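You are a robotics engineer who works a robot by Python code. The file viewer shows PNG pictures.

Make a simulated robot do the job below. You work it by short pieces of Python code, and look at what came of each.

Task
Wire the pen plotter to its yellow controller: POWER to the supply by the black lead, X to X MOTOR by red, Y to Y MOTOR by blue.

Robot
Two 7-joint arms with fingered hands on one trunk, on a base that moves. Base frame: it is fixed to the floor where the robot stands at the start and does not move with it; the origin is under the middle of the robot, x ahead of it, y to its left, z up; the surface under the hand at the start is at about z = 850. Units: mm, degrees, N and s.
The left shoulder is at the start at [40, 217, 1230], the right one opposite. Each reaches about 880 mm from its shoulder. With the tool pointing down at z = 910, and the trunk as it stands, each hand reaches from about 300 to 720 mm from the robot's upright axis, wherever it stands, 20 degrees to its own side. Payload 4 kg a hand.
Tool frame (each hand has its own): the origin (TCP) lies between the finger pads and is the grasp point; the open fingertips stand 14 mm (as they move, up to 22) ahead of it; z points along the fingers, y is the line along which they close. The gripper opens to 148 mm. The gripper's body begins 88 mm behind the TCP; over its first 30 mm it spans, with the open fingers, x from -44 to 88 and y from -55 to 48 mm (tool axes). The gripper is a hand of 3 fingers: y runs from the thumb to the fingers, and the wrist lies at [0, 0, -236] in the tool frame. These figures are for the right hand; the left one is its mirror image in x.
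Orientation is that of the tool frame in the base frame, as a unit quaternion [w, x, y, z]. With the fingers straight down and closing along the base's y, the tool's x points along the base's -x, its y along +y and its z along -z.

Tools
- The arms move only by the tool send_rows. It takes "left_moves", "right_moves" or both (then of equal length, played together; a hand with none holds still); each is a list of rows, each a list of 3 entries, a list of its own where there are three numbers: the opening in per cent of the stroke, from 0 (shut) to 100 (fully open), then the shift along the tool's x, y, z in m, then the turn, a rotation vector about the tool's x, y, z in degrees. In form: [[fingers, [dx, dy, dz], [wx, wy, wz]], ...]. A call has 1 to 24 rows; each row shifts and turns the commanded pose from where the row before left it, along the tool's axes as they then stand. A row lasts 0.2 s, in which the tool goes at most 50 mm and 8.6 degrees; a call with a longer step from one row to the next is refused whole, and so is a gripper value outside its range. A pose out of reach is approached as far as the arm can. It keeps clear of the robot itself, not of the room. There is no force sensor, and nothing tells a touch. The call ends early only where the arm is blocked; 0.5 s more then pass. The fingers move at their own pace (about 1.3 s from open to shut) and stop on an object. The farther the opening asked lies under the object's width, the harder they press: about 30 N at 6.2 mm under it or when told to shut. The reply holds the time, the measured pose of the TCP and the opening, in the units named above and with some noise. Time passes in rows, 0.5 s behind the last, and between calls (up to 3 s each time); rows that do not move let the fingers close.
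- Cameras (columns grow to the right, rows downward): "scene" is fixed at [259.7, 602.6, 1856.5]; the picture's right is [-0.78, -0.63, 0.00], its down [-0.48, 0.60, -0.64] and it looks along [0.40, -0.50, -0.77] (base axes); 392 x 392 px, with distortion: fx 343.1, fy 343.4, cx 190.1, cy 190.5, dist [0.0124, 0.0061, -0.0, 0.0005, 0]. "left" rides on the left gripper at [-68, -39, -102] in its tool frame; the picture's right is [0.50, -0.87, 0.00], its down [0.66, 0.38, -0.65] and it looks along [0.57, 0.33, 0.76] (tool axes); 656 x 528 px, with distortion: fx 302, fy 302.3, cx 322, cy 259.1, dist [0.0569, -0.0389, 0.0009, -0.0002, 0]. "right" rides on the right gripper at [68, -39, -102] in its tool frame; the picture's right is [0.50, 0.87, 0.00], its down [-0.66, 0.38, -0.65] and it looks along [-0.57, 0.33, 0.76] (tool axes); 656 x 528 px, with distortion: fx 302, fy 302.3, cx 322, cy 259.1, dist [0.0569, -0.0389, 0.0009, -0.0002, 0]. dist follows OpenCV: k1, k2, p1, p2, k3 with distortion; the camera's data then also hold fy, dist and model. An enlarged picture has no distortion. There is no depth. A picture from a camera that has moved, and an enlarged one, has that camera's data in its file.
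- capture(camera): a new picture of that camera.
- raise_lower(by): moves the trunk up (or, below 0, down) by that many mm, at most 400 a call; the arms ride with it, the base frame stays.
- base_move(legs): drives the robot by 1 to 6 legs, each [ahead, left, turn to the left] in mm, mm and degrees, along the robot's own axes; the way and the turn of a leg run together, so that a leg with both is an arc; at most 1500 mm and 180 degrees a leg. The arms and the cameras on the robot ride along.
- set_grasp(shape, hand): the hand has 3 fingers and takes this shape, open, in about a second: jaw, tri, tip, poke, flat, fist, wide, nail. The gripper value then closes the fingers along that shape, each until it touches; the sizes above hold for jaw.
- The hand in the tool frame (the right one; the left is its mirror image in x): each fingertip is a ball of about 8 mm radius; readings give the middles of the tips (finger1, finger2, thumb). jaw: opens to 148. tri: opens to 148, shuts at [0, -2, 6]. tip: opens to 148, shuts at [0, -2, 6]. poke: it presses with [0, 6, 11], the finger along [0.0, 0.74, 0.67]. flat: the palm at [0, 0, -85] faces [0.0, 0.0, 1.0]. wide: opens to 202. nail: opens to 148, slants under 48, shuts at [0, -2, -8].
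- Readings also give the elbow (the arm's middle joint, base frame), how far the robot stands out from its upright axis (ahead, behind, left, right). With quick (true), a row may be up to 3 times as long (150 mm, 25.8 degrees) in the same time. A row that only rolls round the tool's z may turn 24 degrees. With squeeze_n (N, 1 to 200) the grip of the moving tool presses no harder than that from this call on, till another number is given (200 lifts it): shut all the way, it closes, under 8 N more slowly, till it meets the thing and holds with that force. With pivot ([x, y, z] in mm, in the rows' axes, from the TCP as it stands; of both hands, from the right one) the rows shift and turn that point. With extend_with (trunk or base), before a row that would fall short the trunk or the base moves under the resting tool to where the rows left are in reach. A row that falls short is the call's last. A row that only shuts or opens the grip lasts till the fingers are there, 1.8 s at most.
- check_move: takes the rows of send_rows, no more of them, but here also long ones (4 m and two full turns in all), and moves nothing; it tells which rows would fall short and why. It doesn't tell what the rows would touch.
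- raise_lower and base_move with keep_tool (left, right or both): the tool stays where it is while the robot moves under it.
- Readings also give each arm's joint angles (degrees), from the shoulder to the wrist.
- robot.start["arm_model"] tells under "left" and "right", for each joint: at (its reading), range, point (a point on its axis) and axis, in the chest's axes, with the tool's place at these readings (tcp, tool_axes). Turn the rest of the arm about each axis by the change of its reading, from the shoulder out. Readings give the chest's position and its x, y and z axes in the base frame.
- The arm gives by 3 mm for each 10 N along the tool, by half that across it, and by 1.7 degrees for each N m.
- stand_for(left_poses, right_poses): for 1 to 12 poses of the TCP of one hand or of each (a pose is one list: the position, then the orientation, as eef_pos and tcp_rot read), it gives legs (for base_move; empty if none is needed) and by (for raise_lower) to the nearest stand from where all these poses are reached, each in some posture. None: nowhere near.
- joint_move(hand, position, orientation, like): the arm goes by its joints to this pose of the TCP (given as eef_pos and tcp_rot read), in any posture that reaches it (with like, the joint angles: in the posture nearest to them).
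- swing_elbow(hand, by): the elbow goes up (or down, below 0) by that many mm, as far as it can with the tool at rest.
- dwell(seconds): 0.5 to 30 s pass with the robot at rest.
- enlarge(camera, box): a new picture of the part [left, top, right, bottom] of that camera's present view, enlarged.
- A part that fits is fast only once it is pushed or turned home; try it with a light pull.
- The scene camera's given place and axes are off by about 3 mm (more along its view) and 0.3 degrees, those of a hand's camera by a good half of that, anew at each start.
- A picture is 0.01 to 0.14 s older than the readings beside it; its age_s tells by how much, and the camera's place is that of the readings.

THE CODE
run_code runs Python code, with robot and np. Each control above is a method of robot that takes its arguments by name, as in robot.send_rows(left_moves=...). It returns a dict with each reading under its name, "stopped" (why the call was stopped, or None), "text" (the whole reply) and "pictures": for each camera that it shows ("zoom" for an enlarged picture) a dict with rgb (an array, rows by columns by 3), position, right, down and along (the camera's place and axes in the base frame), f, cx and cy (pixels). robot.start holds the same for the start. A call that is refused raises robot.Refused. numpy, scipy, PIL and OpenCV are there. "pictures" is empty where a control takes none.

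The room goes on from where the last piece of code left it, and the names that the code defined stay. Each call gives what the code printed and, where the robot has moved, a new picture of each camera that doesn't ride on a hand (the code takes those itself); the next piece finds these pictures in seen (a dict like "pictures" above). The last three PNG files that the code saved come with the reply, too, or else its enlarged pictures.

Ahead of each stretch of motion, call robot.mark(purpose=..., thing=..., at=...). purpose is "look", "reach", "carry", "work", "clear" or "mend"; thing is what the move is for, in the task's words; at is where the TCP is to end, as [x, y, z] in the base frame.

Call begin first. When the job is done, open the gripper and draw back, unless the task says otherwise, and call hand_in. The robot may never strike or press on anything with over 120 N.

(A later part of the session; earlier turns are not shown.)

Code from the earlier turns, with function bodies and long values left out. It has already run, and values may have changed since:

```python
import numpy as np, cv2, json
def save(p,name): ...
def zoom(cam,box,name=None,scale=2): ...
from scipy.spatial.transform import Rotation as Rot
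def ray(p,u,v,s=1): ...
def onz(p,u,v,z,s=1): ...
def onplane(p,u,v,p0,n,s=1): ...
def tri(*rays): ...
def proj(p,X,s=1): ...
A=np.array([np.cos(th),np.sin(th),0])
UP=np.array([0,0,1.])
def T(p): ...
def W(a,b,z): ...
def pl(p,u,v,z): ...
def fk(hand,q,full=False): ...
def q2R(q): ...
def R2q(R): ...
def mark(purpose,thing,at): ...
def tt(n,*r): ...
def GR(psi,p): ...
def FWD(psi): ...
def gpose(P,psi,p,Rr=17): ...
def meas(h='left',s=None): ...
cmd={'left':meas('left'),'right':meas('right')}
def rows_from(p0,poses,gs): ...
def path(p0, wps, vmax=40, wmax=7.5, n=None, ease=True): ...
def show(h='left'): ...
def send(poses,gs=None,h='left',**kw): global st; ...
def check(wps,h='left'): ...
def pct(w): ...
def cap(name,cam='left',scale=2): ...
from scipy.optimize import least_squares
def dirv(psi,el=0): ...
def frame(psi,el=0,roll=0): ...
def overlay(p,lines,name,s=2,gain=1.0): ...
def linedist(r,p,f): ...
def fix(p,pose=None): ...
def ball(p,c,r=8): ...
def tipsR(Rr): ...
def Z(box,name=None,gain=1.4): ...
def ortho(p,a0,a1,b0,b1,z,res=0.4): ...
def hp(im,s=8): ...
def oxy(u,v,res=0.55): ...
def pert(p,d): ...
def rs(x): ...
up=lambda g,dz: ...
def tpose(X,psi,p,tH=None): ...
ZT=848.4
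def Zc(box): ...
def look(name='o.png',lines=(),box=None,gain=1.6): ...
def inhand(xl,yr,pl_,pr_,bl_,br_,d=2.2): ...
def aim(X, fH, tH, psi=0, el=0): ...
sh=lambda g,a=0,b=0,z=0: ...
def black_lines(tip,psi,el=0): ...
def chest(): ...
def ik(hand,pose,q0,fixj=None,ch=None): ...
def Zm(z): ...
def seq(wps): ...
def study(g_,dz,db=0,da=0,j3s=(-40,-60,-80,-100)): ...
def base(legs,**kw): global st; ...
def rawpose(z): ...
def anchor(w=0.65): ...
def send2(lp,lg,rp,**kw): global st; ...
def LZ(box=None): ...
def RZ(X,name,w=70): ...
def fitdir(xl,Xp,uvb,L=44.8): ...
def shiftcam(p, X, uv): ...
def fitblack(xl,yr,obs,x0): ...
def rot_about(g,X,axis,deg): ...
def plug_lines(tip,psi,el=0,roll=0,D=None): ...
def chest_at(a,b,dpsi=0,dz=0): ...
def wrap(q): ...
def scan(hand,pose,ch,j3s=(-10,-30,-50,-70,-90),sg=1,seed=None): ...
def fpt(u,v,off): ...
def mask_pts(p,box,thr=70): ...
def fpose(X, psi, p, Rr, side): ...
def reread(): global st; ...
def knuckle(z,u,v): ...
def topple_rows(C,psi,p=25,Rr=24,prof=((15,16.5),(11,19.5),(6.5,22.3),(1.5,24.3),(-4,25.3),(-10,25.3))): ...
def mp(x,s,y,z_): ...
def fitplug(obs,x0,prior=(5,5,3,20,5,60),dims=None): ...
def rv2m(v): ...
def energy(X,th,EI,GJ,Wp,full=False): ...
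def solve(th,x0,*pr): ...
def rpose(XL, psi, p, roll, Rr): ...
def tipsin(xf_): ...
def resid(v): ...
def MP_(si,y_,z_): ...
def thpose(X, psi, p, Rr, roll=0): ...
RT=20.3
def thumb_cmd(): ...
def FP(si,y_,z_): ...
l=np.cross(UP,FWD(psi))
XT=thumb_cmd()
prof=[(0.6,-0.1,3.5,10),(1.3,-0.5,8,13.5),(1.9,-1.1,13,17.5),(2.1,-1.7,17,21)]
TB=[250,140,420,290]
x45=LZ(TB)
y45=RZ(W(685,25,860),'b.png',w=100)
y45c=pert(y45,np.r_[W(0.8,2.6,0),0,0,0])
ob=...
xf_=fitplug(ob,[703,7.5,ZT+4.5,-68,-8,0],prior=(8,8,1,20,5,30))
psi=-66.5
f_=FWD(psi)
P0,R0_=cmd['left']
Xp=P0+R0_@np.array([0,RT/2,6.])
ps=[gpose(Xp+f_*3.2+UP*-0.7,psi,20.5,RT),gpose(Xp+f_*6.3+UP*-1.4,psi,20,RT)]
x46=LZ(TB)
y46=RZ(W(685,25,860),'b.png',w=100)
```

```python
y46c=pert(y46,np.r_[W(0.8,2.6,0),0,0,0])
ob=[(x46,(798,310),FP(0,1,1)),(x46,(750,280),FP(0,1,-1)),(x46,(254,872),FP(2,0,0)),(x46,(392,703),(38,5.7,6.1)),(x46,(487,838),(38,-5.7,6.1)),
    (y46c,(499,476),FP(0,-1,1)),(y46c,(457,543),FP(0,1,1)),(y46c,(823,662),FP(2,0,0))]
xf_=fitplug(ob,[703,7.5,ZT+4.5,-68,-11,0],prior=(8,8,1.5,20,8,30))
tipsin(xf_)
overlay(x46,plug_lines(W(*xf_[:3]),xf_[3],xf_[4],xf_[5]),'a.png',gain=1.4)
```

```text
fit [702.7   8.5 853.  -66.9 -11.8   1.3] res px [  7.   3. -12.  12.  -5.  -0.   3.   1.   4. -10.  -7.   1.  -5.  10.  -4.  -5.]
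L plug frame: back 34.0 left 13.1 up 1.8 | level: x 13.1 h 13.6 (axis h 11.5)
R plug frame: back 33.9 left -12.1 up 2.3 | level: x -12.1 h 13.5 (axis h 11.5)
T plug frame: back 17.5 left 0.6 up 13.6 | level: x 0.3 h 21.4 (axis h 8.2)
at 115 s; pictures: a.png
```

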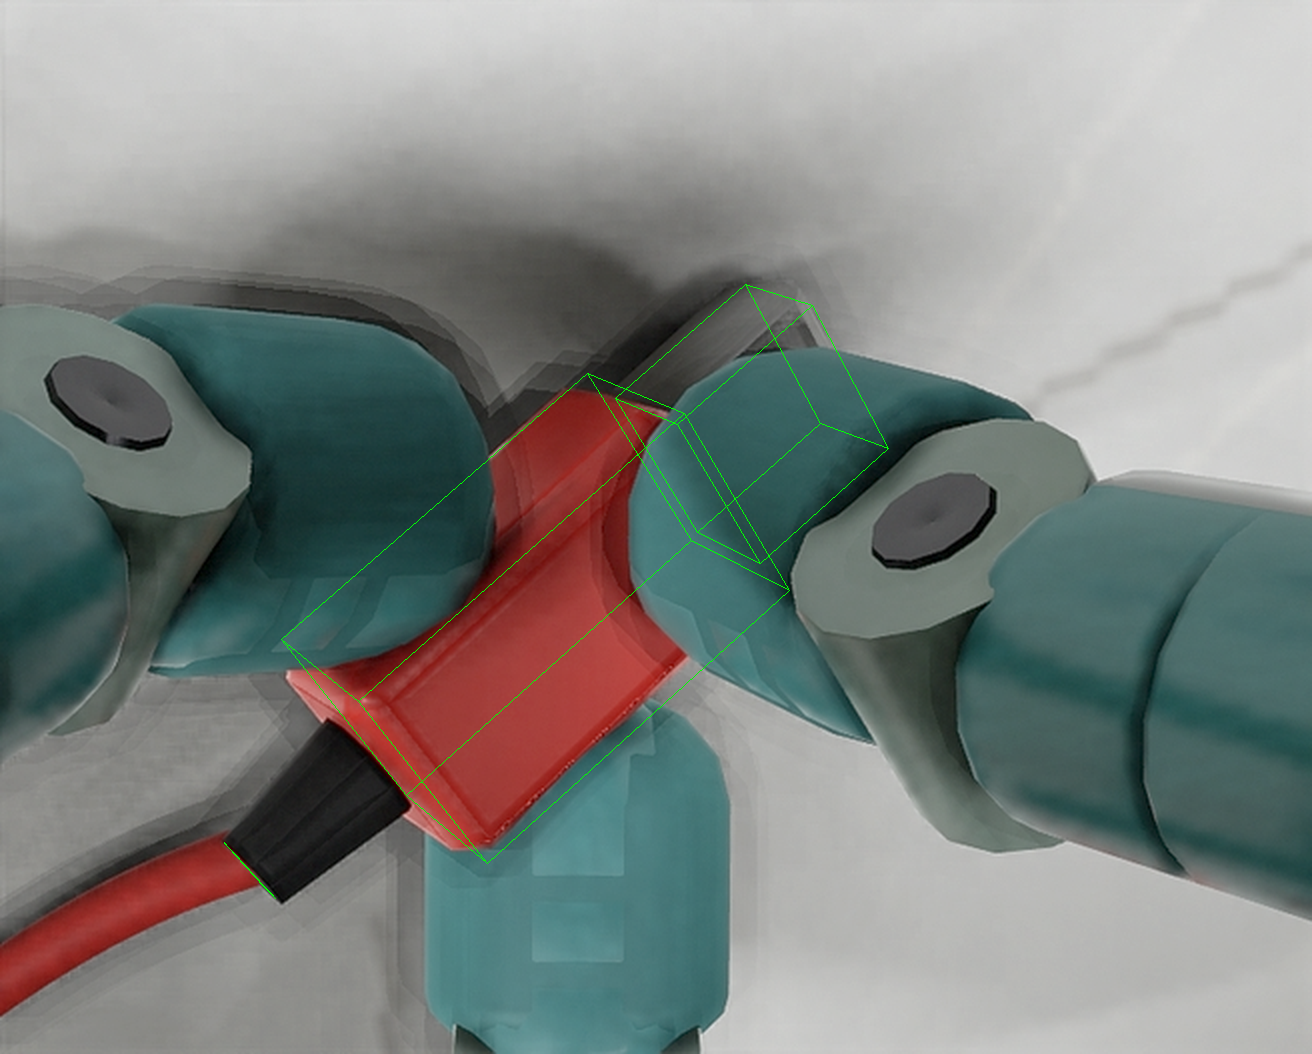

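```python
def pinch_pt(g=None):
    P,R=g or cmd['left']; return P+R@np.array([0,6.9,5.])
def ppose(X,psi,p,roll=0):
    R=Rot.from_rotvec(FWD(psi)*np.radians(roll)).as_matrix()@GR(psi,p); return (np.array(X)-R@np.array([0,6.9,5.]),R)
Xp=pinch_pt()
ps=[ppose(Xp+UP*dz,psi,p_) for dz,p_ in [(0.5,25),(3,31),(9,37),(16,42)]]
mark('carry','red lead, far plug',W(880,466,895))
send(ps,pct(4),squeeze_n=14)
x47=LZ(TB); overlay(x47,[],'a.png',gain=1.4)
y47=RZ(W(690,25,875),'b.png',w=100)
```

```text
left t 116.4 stopped None TCP [689.25  39.53 885.  ] err(a,b,z) [-1.    2.51 -0.27] rot err [-0.35 -0.07 -0.05] w 16.0
  tips [[-11.3, 6.1, 4.5], [11.4, 5.8, 5.3], [0.0, -10.9, 3.2]] ->  [[699.0, 45.4, 877.6], [678.5, 35.7, 877.2], [693.3, 30.2, 890.0]]
  q [47.4, 39.8, -59.6, 104.9, -128.9, 66.0, -32.5] elbow [ 437.99  392.7  1040.5 ] chest [ 173.91  -35.29 1230.4 ]
at 116 s; pictures: scene, a.png, b.png
```

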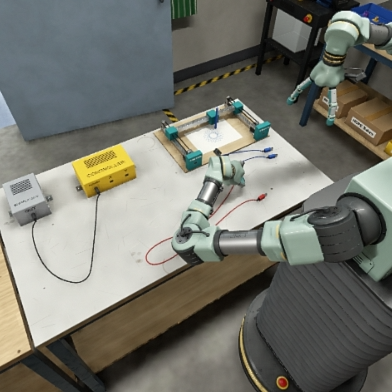

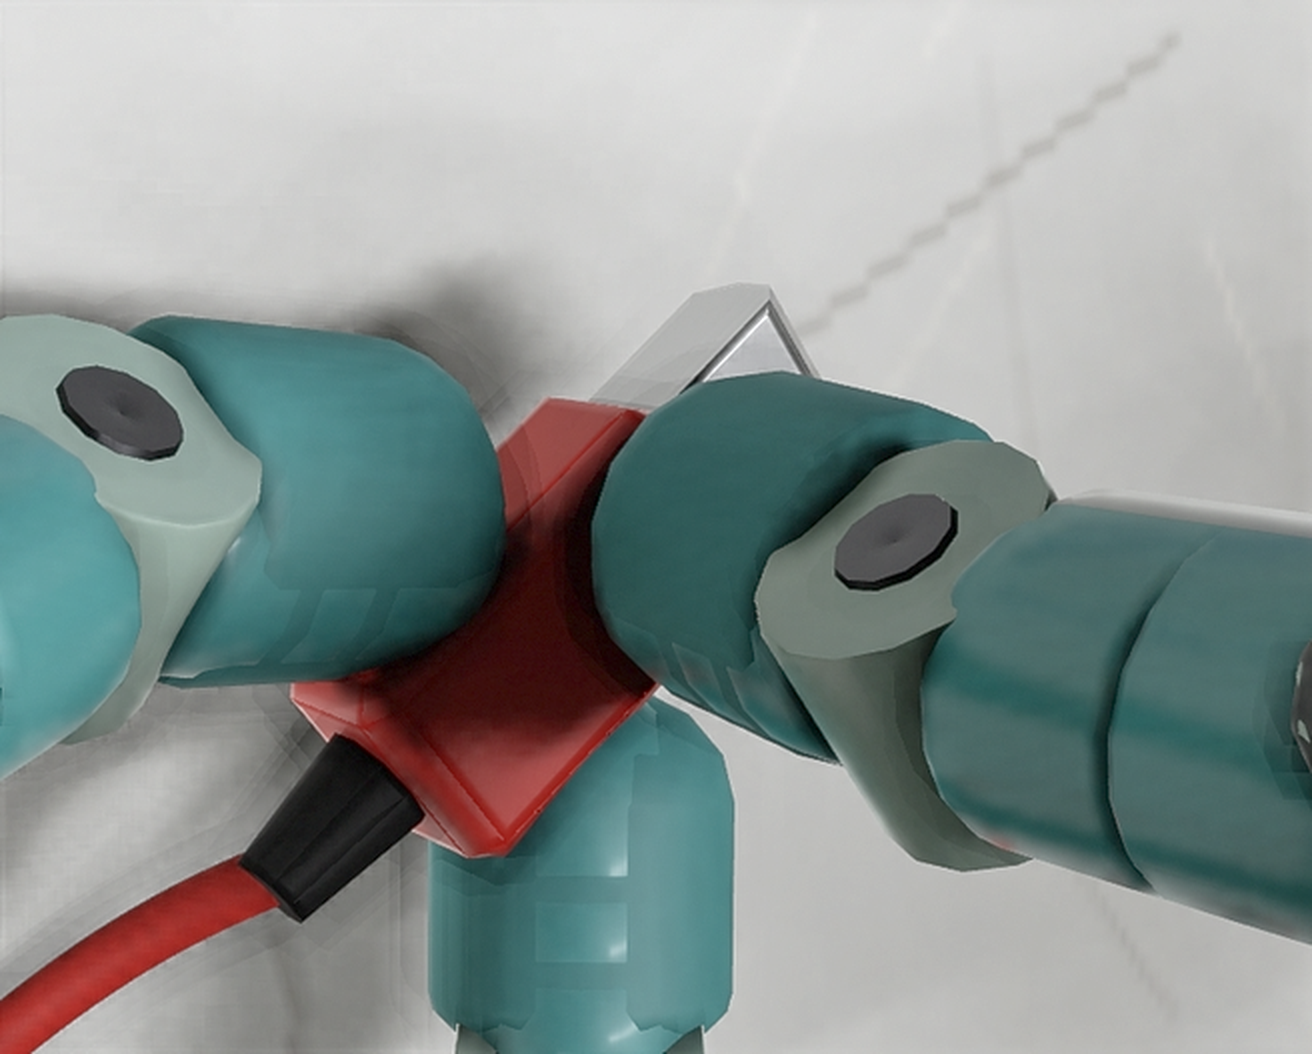

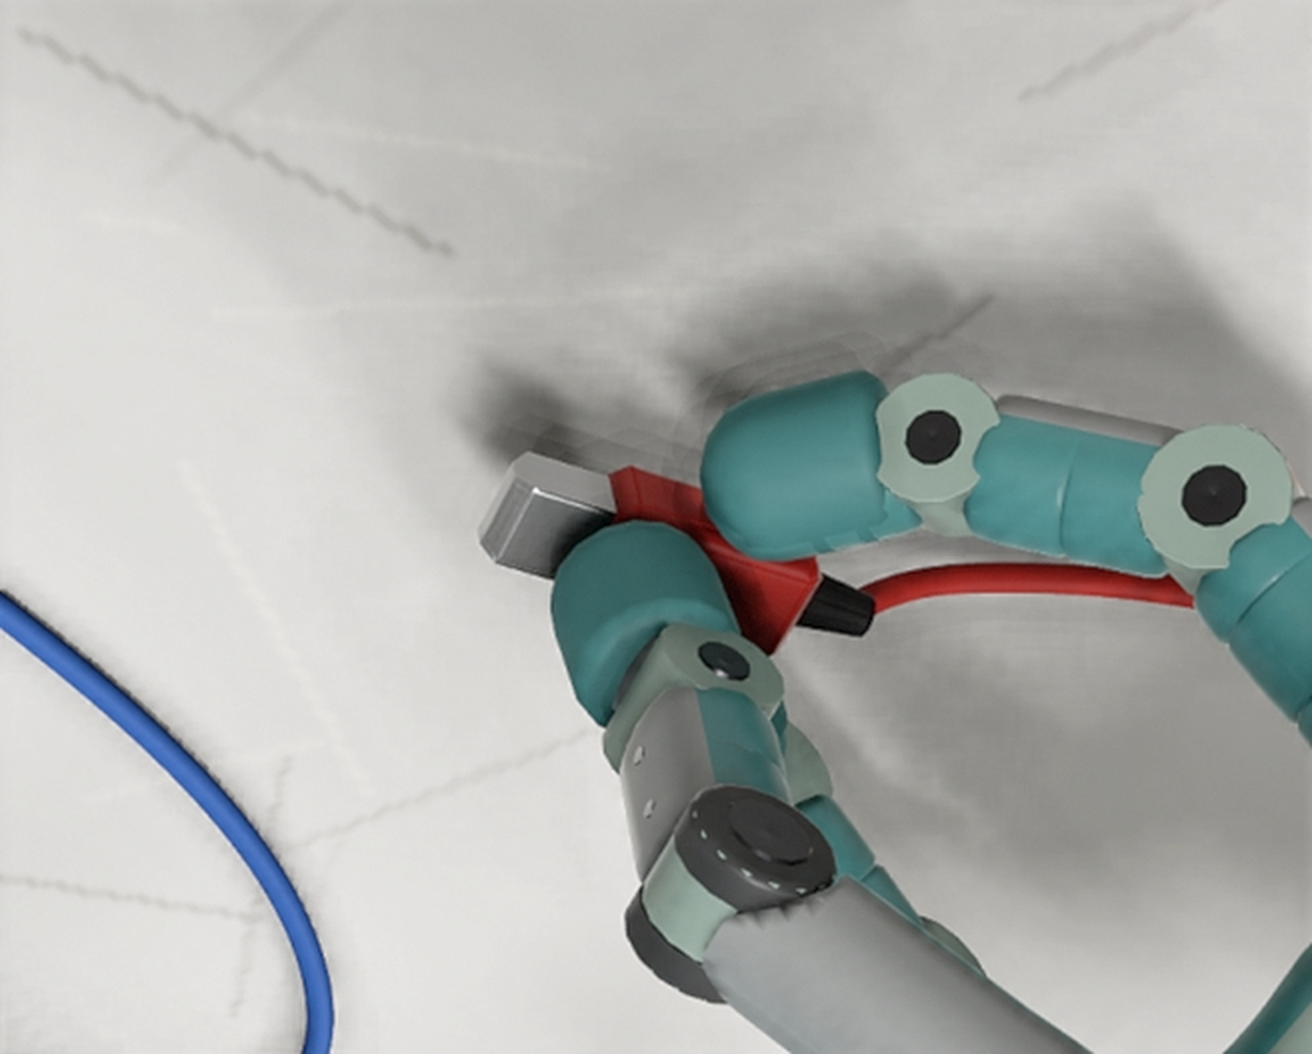

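```python
y47c=pert(y47,np.r_[W(0.8,2.6,0),0,0,0])
ob=[(x47,(768,310),FP(0,1,1)),(x47,(695,293),FP(0,1,-1)),(x47,(271,892),FP(2,0,0)),(x47,(506,842),(38,-5.7,6.1)),
    (y47c,(535,488),FP(0,-1,1)),(y47c,(497,561),FP(0,1,1)),(y47c,(528,453),FP(0,-1,-1)),(y47c,(616,515),FP(1,-1,1)),(y47c,(867,616),FP(2,0,0))]
xf_=fitplug(ob,[702,10,880,-67,0,0],prior=(8,8,8,20,20,30))
tipsin(xf_)
def inh(xf_,z):
    P,R=z['cmd']; f_,l_,u_=frame(*xf_[3:]); tH=R.T@(W(*xf_[:3])-P); MH=R.T@np.c_[f_,l_,u_]
    print('in hand: tip',tH.round(1),'f',MH[:,0].round(3),'l',MH[:,1].round(3),'rel pitch %.1f'%np.degrees(np.arctan2(MH[2,0],-MH[1,0])))
    return tH,MH
tH,MH=inh(xf_,x47)
overlay(x47,plug_lines(W(*xf_[:3]),xf_[3],xf_[4],xf_[5]),'a.png',gain=1.4)
```

```text
fit [702.3   9.5 876.3 -66.3   1.8   2.7] res px [ 3. -3. -1.  3. -5.  7.  3. -7.  2. -2.  1.  4.  0.  1.  2. -4. -3. -1.]
L plug frame: back 34.1 left 11.6 up 1.8 | level: x 11.5 h 29.2 (axis h 26.9)
R plug frame: back 33.5 left -11.1 up 2.4 | level: x -11.2 h 28.8 (axis h 26.9)
T plug frame: back 22.1 left 0.8 up 14.3 | level: x 0.1 h 41.6 (axis h 27.2)
in hand: tip [ -0.2 -17.6  27.7] f [-0.01 -0.76  0.65] l [-1.   -0.03 -0.04] rel pitch 40.6
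at 116 s; pictures: a.png
```

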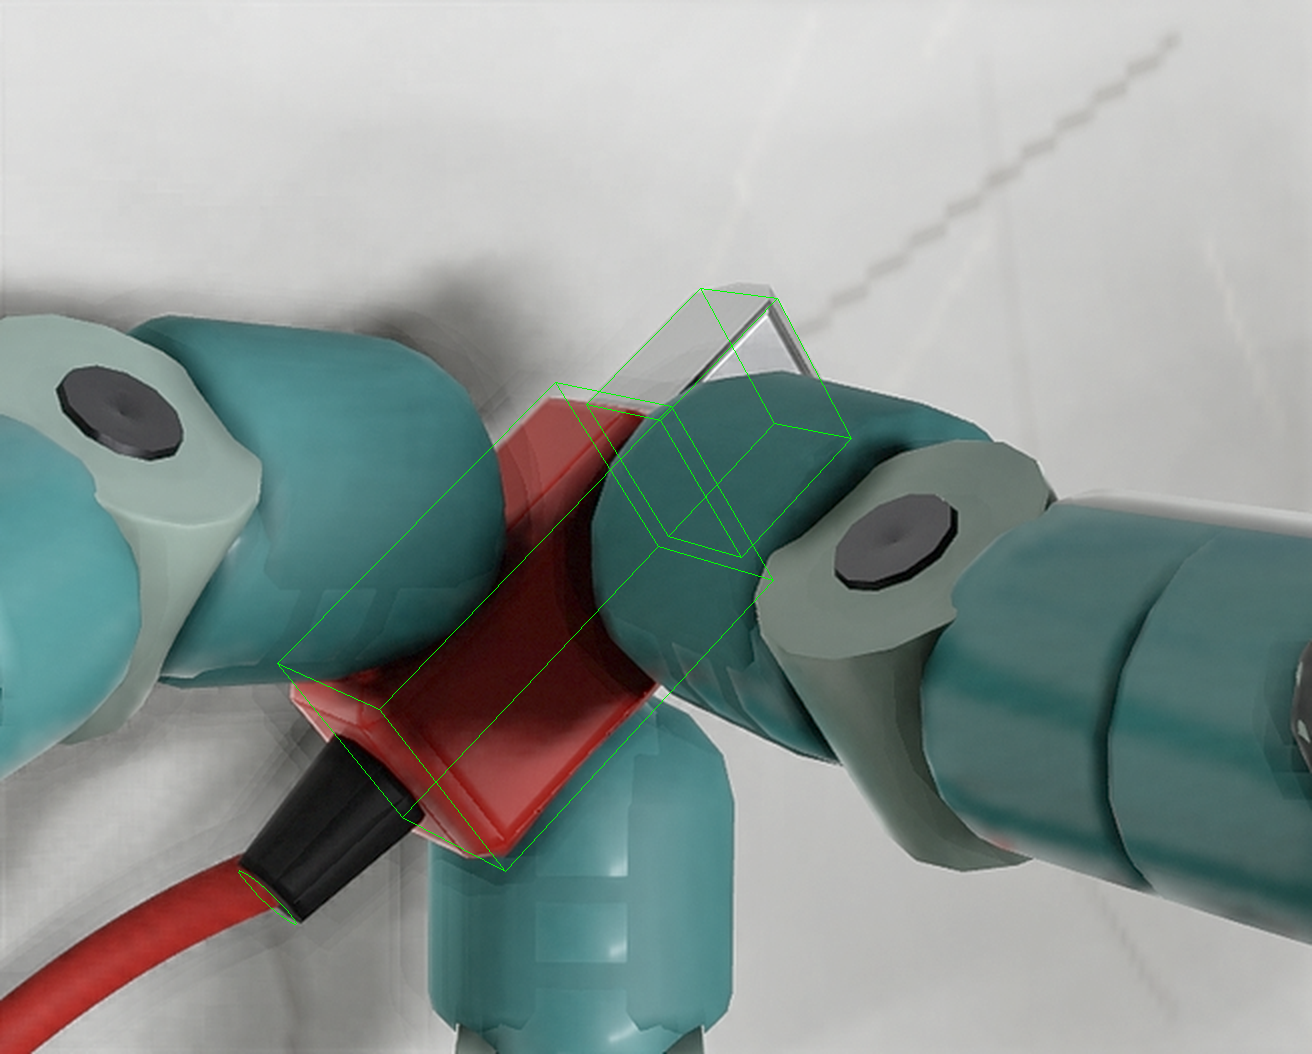

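```python
def hold(Xtip,psi=0,el=0,roll=0):
    # hand pose that puts the held plug's tip at Xtip with this heading
    f_,l_,u_=frame(psi,el,roll); R=np.c_[f_,l_,u_]@MH.T; return (np.array(Xtip)-R@tH,R)
anchor()
SX=W(907,466.3,887.8)
wps=[hold(W(745,60,915),-55),hold(W(785,190,930),-36),hold(W(830,350,915),-13),hold(SX+W(-30,-8,3),-1),hold(SX+W(-18,0,0),0)]
ps=path(cmd['left'],wps,vmax=36,wmax=6); print(len(ps))
check(ps)
for g_ in wps: print(scan('left',g_,chest(),(-50,-70)))
```

```text
16
every row is in reach
left fingertips at the last pose, as now bent (base frame): [[969.0, 148.0, 890.0], [961.0, 126.0, 890.0], [977.0, 133.0, 902.0]]
[48, 40, -50, 102, -132, 76, -30] e[441, 398, 1049]
    [60, 45, -70, 102, -122, 61, -20] e[455, 420, 1103]
[49, 52, -50, 100, -131, 69, -17] e[406, 454, 1086]
    [62, 56, -70, 100, -123, 56, -8] e[414, 468, 1133]
[49, 58, -50, 87, -131, 60, -5] e[383, 477, 1104]
    [61, 61, -70, 87, -124, 50, 2] e[389, 487, 1143]
[53, 52, -50, 62, -126, 55, -13] e[414, 456, 1102]
    [62, 56, -70, 62, -115, 46, -7] e[419, 465, 1134]
[55, 50, -50, 56, -125, 55, -16] e[428, 445, 1102]
    [63, 53, -70, 56, -112, 46, -10] e[431, 455, 1132]
at 116 s; pictures: scene
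```

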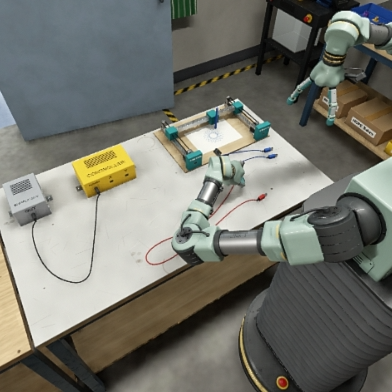

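```python
mark('carry','red lead to X',ps[-1][0])
send(ps)
IB=[270,130,410,270]
x48=LZ(IB); overlay(x48,[],'a.png',gain=1.4)
y48=RZ(SX+W(-22,0,0),'b.png',w=55)
```

```text
left t 120.4 stopped None TCP [858.16 465.21 898.9 ] err(a,b,z) [ 0.54 -1.47  1.5 ] rot err [ 0.06  0.16 -0.01] w 15.4
  tips [[-11.7, 6.8, 3.7], [12.1, 6.4, 4.5], [0.0, -10.9, 3.2]] ->  [[855.4, 476.6, 891.2], [856.2, 452.8, 891.9], [868.5, 465.4, 903.5]]
  q [51.5, 49.2, -42.1, 59.1, -131.7, 58.9, -16.8] elbow [ 421.    443.25 1091.1 ] chest [ 175.19  -33.86 1230.5 ]
at 120 s; pictures: scene, a.png, b.png
```

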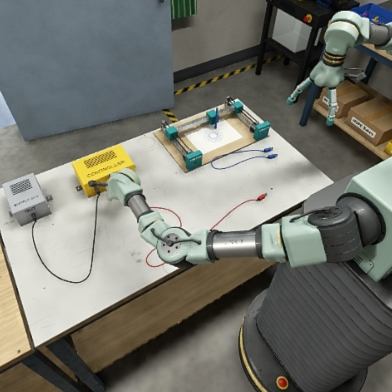

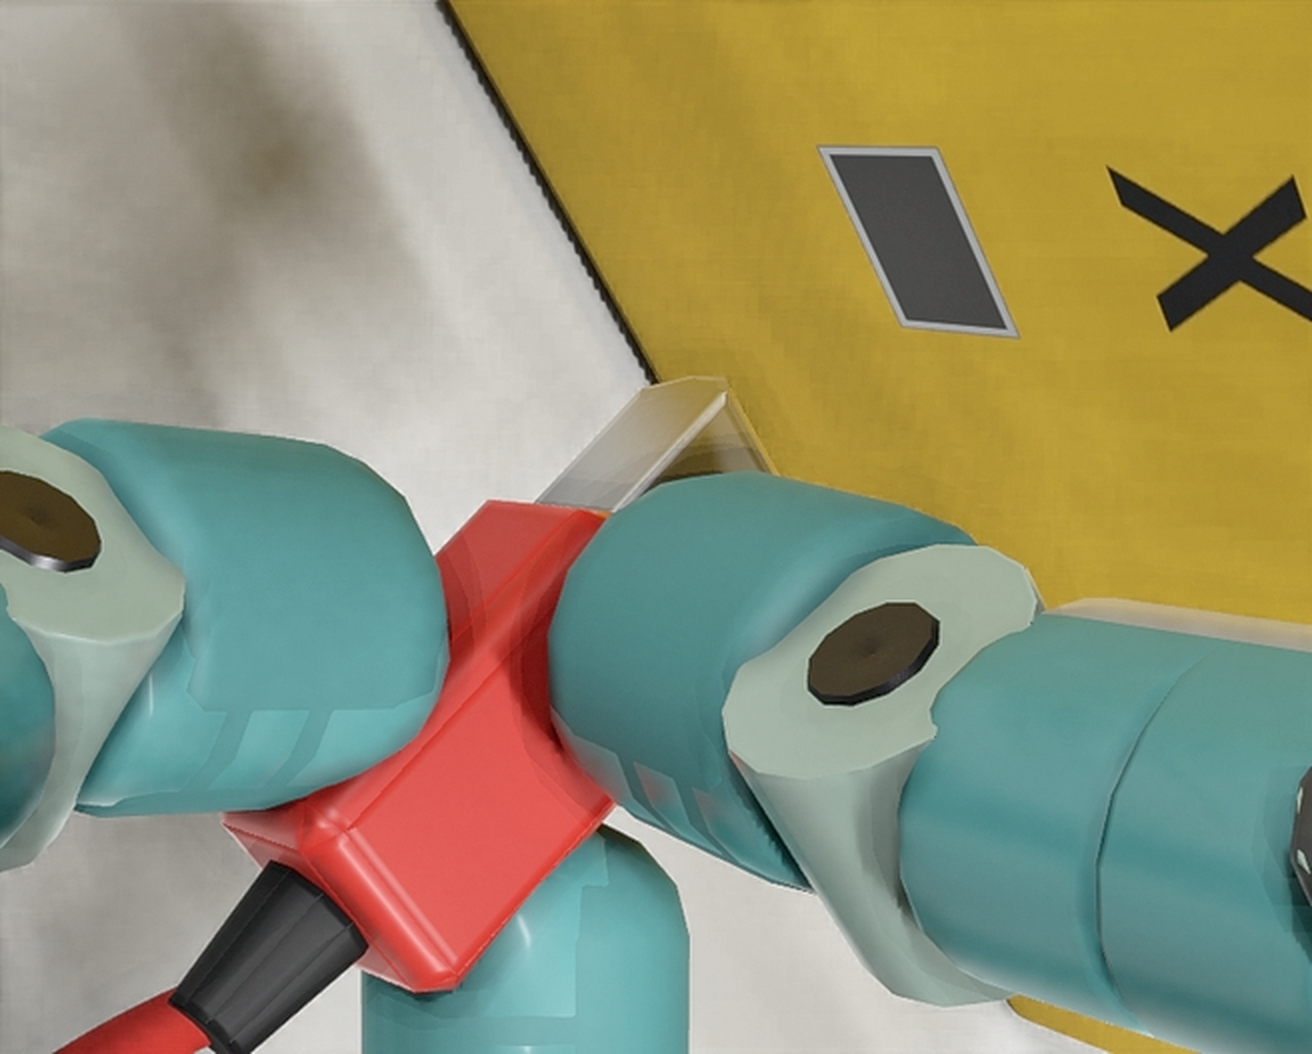

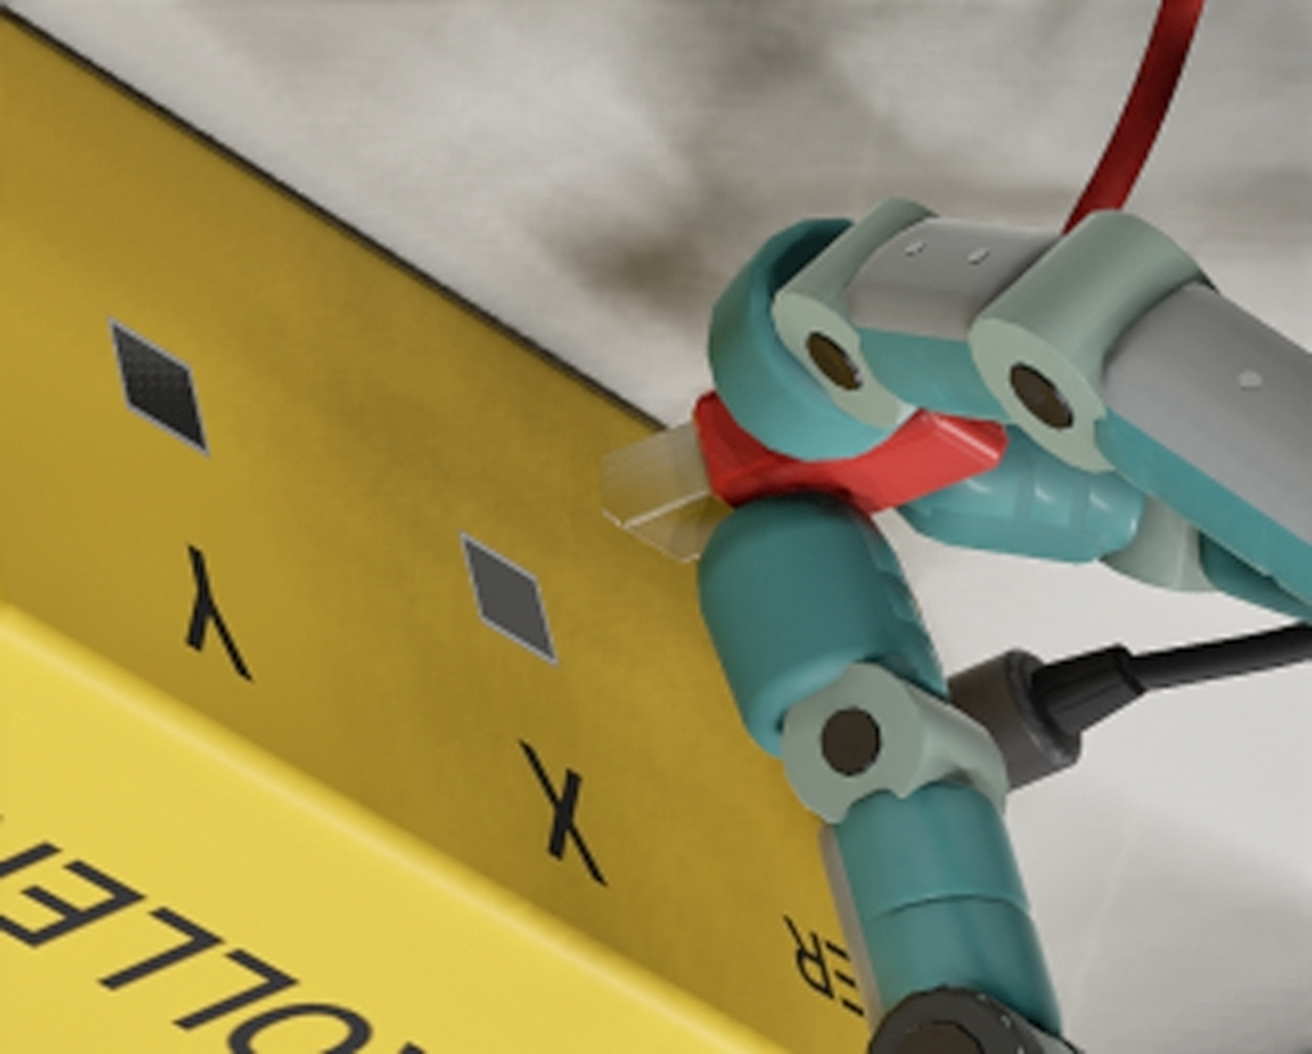

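```python
SW,SH=14.3/2,10.75/2
def TP(y_,z_): return (0,y_*5.9,z_*1.75)
def align(xl,yr,sL,sR,pL,pR,S0,spsi=0.3,sprior=(1.5,3,1.5)):
    P,R=xl['cmd']; t0=T(P+R@tH); M=R@MH; f0=T(M[:,0])
    x0=np.r_[t0,np.degrees(np.arctan2(f0[1],f0[0])),np.degrees(np.arcsin(f0[2])),np.degrees(np.arcsin(M[2,1])),T(S0),0,0]
    ls=np.cross(UP,FWD(spsi))
    def f(v):
        y2=pert(yr,np.r_[v[9]*np.array(yr['right'])+v[10]*np.array(yr['down']),0,0,0]) if yr is not None else None
        S=W(*v[6:9]); r=[]
        for p,ss,pp,sg in ((xl,sL,pL,3.),(y2,sR,pR,3.)):
            for uv,(y_,z_) in ss: r+=list((proj(p,S+ls*y_*SW+UP*z_*SH,2)[0]-uv)/(sg*0.6))
            for uv,m in pp: r+=list((proj(p,mp(v,*m),2)[0]-uv)/sg)
        return np.r_[r,(v-x0)/np.r_[1,1,1,2,4,3,sprior,8,8]]
    so=least_squares(f,x0); v=so.x
    print('plug',v[:6].round(1),'socket',v[6:9].round(1),'tip - socket',(v[:3]-v[6:9]).round(2),'rms',np.sqrt(np.mean(so.fun**2)).round(2))
    print('  res',(so.fun[:-11]*3).round().astype(int).tolist())
    return v
sL=[((817,146),(1,-1)),((939,147),(1,1)),((1020,338),(-1,1)),((901,327),(-1,-1))]
sR=[((459,533),(-1,-1)),((535,575),(1,-1)),((558,665),(1,1)),((479,619),(-1,1))]
pL=[((727,398),FP(0,1,1)),((643,389),FP(0,1,-1)),((691,377),TP(1,-1)),((726,378),TP(1,1)),((196,1027),FP(2,0,0)),((452,980),(38,-5.7,6.1))]
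pR=[((622,526),FP(0,-1,1)),((686,562),FP(0,1,1)),((712,490),FP(1,-1,1)),((603,510),TP(-1,1))]
v=align(x48,y48,sL,sR,pL,pR,SX)
tipsin(v[:6]); _=inh(v[:6],x48)
overlay(x48,plug_lines(W(*v[:3]),*v[3:6]),'a.png',gain=1.4)
```

```text
plug [889.  464.8 887.3  -0.5  -1.5   0.3] socket [906.5 467.1 888.5] tip - socket [-17.48  -2.33  -1.23] rms 1.13
  res [-1, 0, -2, 0, 2, 0, 1, 0, 1, 5, 2, 4, -2, -4, 1, -1, -3, 10, 1, -13, -3, -8, 0, 0, 1, 5, 2, 3, 1, -2, 0, 3, 0, -3, -2, 3]
L plug frame: back 33.8 left 11.5 up 3.0 | level: x 11.5 h 42.8 (axis h 39.7)
R plug frame: back 32.9 left -12.3 up 3.8 | level: x -12.3 h 43.5 (axis h 39.7)
T plug frame: back 20.9 left 0.5 up 15.7 | level: x 0.4 h 55.1 (axis h 39.4)
in hand: tip [ -0.2 -16.6  28.6] f [ 0.   -0.74  0.67] l [-1.   -0.04 -0.03] rel pitch 41.9
at 120 s; pictures: a.png
```

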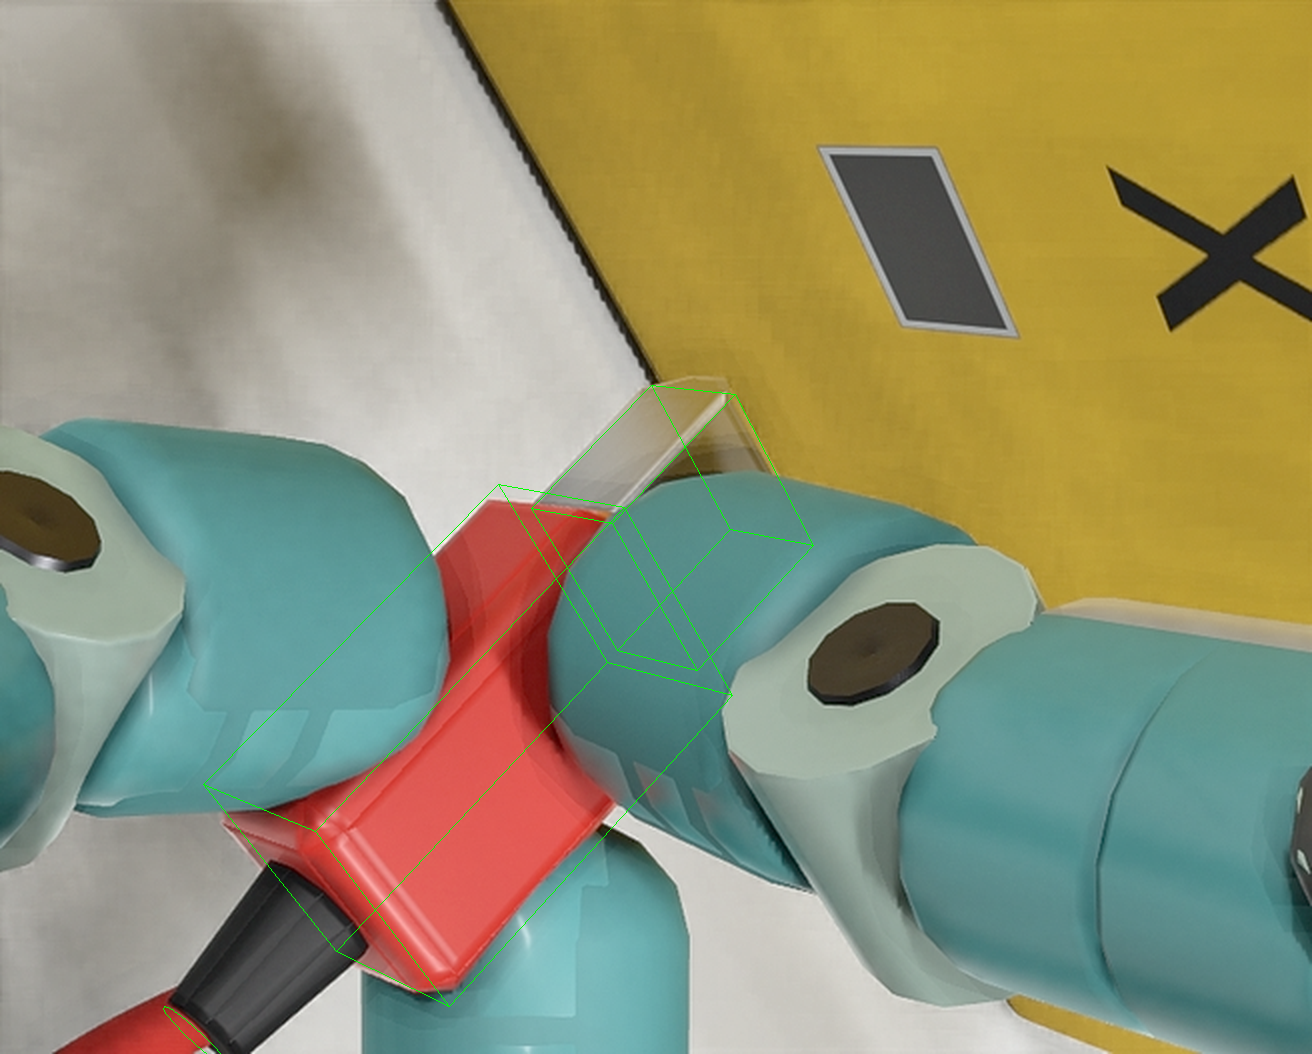

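```python
def correct(v,z,gap,spsi=0.3,k=1.0,db=0,dz=0):
    # new commanded pose: tip `gap` before the socket's centre, plug square to it
    P,R=z['cmd']; Pc,Rc=cmd['left']; tip=W(*v[:3]); Xc=Pc+Rc@(R.T@(tip-P))
    dR=Rot.from_matrix(np.array(frame(spsi,0,0)).T@np.array(frame(*v[3:6])))
    dR=Rot.from_rotvec(dR.as_rotvec()*k).as_matrix()
    d=W(*v[6:9])-gap*FWD(spsi)+W(0,db,dz)-tip
    return (Xc+d+dR@(Pc-Xc),dR@Rc)
g1=correct(v,x48,2.5,k=0.8); g0=cmd['left']
gm=(g1[0]-6*A,g1[1])
mark('work','red lead to X',g1[0]+15*A)
send([gm,g1])
x49=LZ(IB); overlay(x49,[],'a.png',gain=1.4)
y49=RZ(SX+W(-15,0,0),'b.png',w=55)
```

```text
left t 122.1 stopped None TCP [871.95 465.43 897.4 ] err(a,b,z) [-0.43 -3.26 -0.59] rot err [ 0.35  0.33 -0.22] w 14.8
  tips [[-11.7, 6.8, 3.7], [12.1, 6.4, 4.5], [0.0, -10.9, 3.2]] ->  [[869.3, 476.8, 889.6], [870.2, 453.0, 890.3], [882.2, 465.7, 902.2]]
  q [53.2, 46.8, -42.0, 54.6, -131.2, 57.3, -18.5] elbow [ 434.77  432.9  1090.5 ] chest [ 175.35  -34.01 1230.5 ]
at 122 s; pictures: scene, a.png, b.png
```

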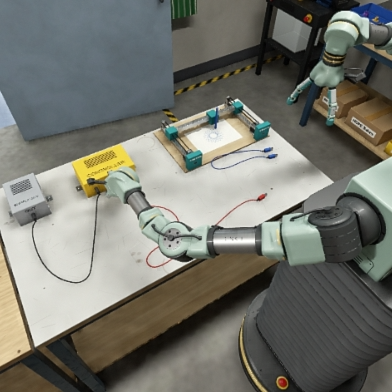

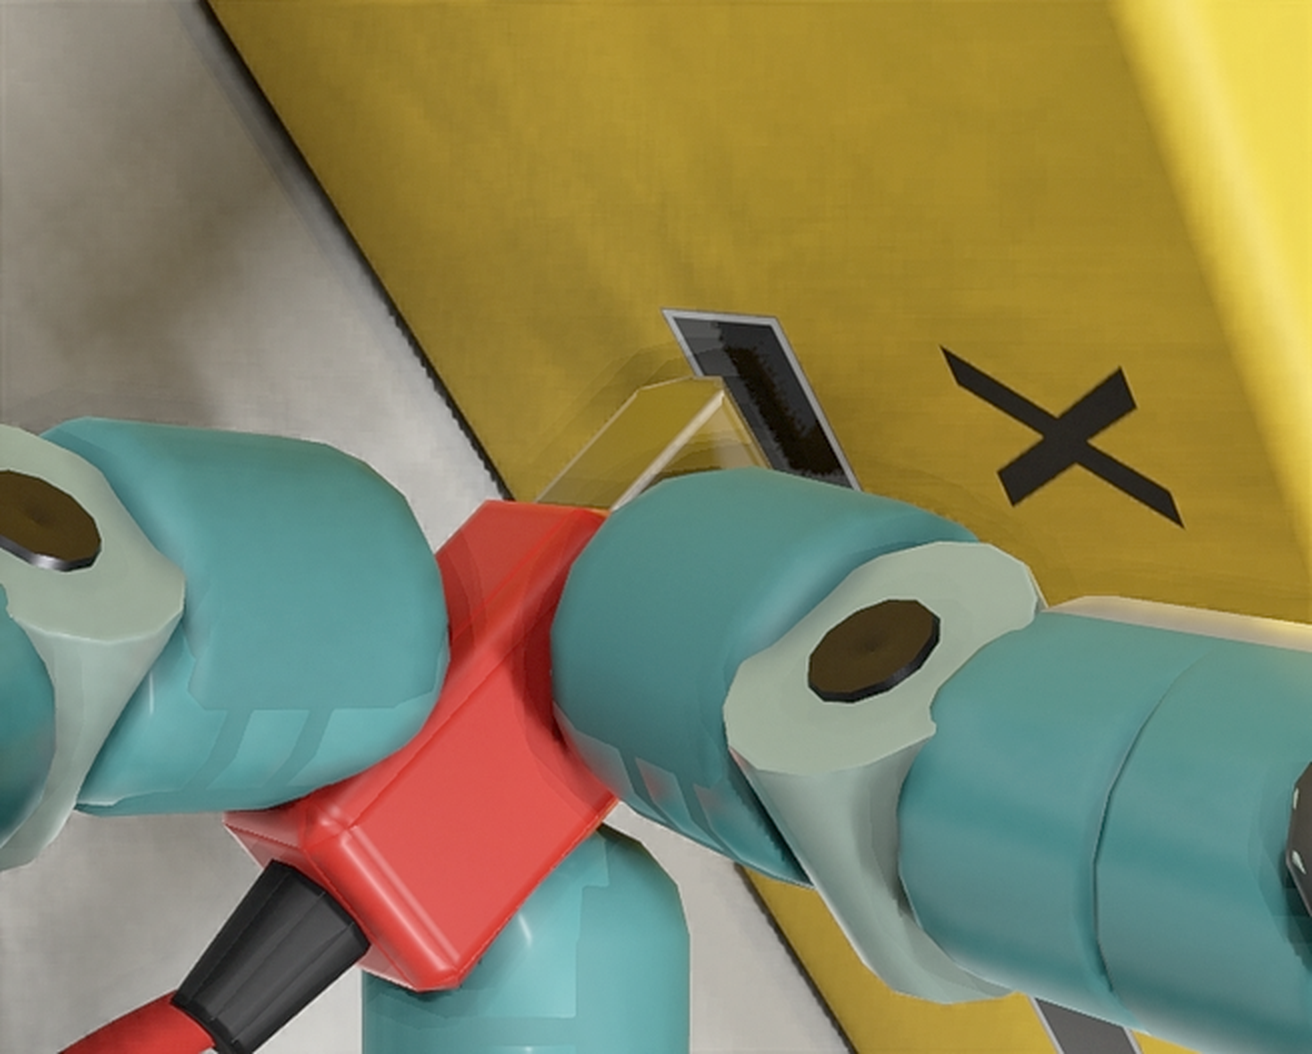

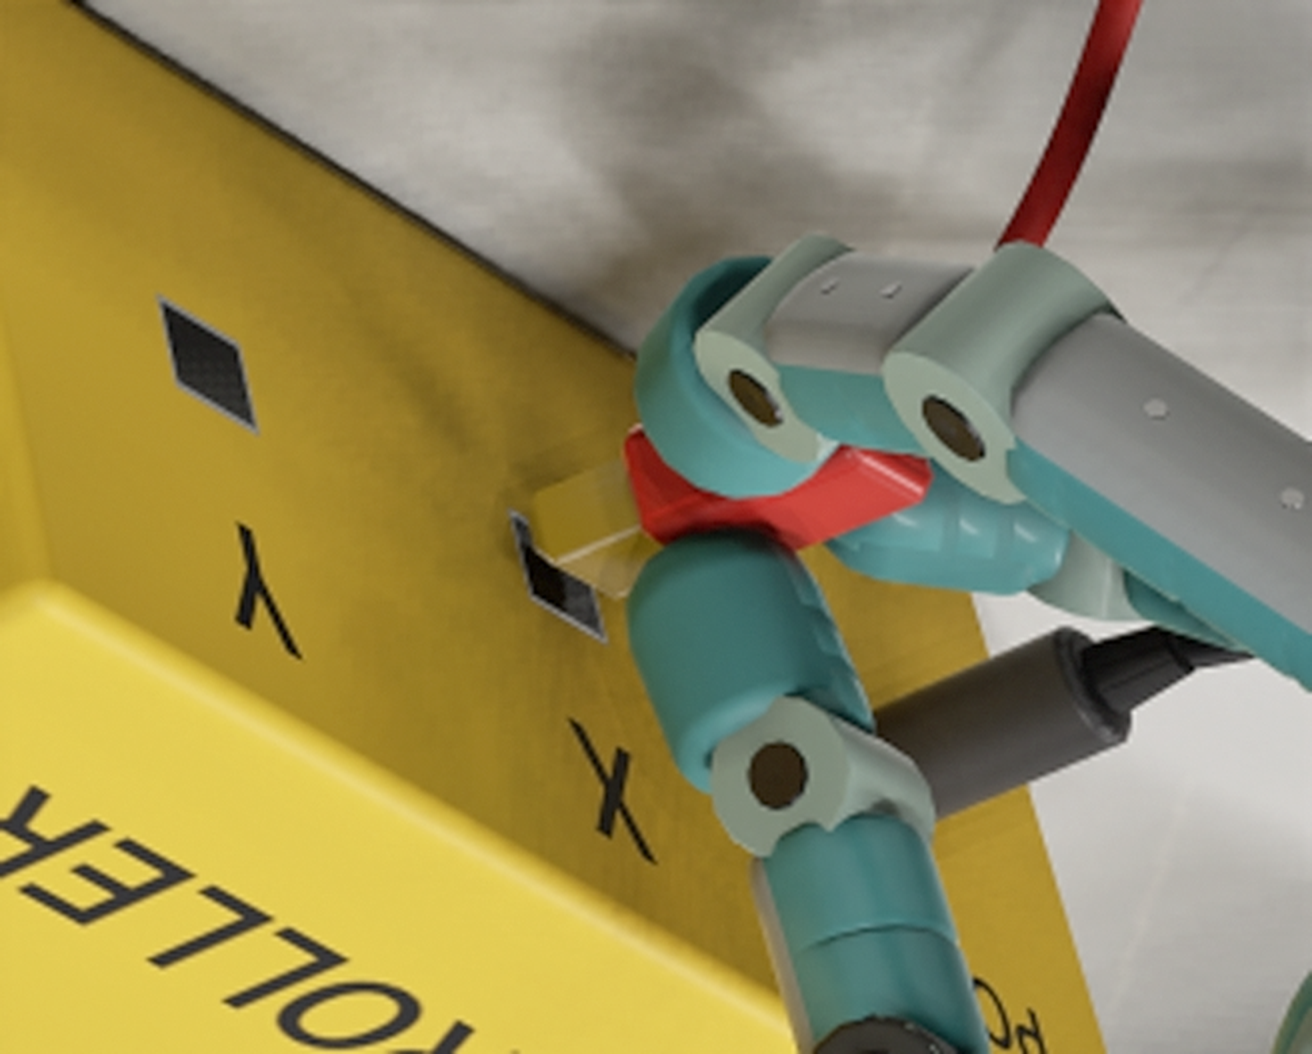

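```python
tH,MH=inh(v[:6],x48)
sL=[((661,308),(1,-1)),((778,317),(1,1))]
sR=[((508,510),(-1,-1)),((607,643),(1,1)),((528,597),(-1,1))]
pL=[((724,396),FP(0,1,1)),((639,390),FP(0,1,-1)),((690,378),TP(1,-1)),((722,377),TP(1,1)),((196,1033),FP(2,0,0)),((454,972),(38,-5.7,6.1))]
pR=[((559,564),FP(0,-1,1)),((622,600),FP(0,1,1)),((640,529),FP(1,-1,1)),((537,547),TP(-1,1))]
v=align(x49,y49,sL,sR,pL,pR,W(*v[6:9]))
```

```text
in hand: tip [ -0.2 -16.6  28.6] f [ 0.   -0.74  0.67] l [-1.   -0.04 -0.03] rel pitch 41.9
plug [903.8 464.6 887.2  -0.2  -1.2  -0.5] socket [906.1 466.3 888.1] tip - socket [-2.33 -1.65 -0.84] rms 0.93
  res [0, 0, 0, 0, 1, 5, 3, 4, -4, -5, 2, -2, -1, 5, 1, -7, -3, -7, 0, 5, 2, 3, -1, -2, -1, 1, 4, -3, -1, 4]
at 122 s; pictures: none, as the robot has not moved
```

```python
g1=correct(v,x49,0.8,k=0.5)
send([g1])
x50=LZ(IB); overlay(x50,[],'a.png',gain=1.4)
y50=RZ(SX+W(-15,0,0),'b.png',w=55)
```

```text
left t 122.9 stopped None TCP [875.19 467.06 899.5 ] err(a,b,z) [ 1.38 -3.09  1.  ] rot err [0.09 0.34 0.03] w 14.6
  tips [[-11.7, 6.8, 3.7], [12.1, 6.4, 4.5], [0.0, -10.9, 3.2]] ->  [[872.5, 478.4, 891.7], [873.6, 454.6, 892.4], [885.4, 467.4, 904.4]]
  q [53.1, 46.8, -41.7, 54.5, -131.5, 56.6, -17.9] elbow [ 435.38  434.41 1089.6 ] chest [ 175.45  -33.98 1230.5 ]
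at 123 s; pictures: scene, a.png, b.png
```

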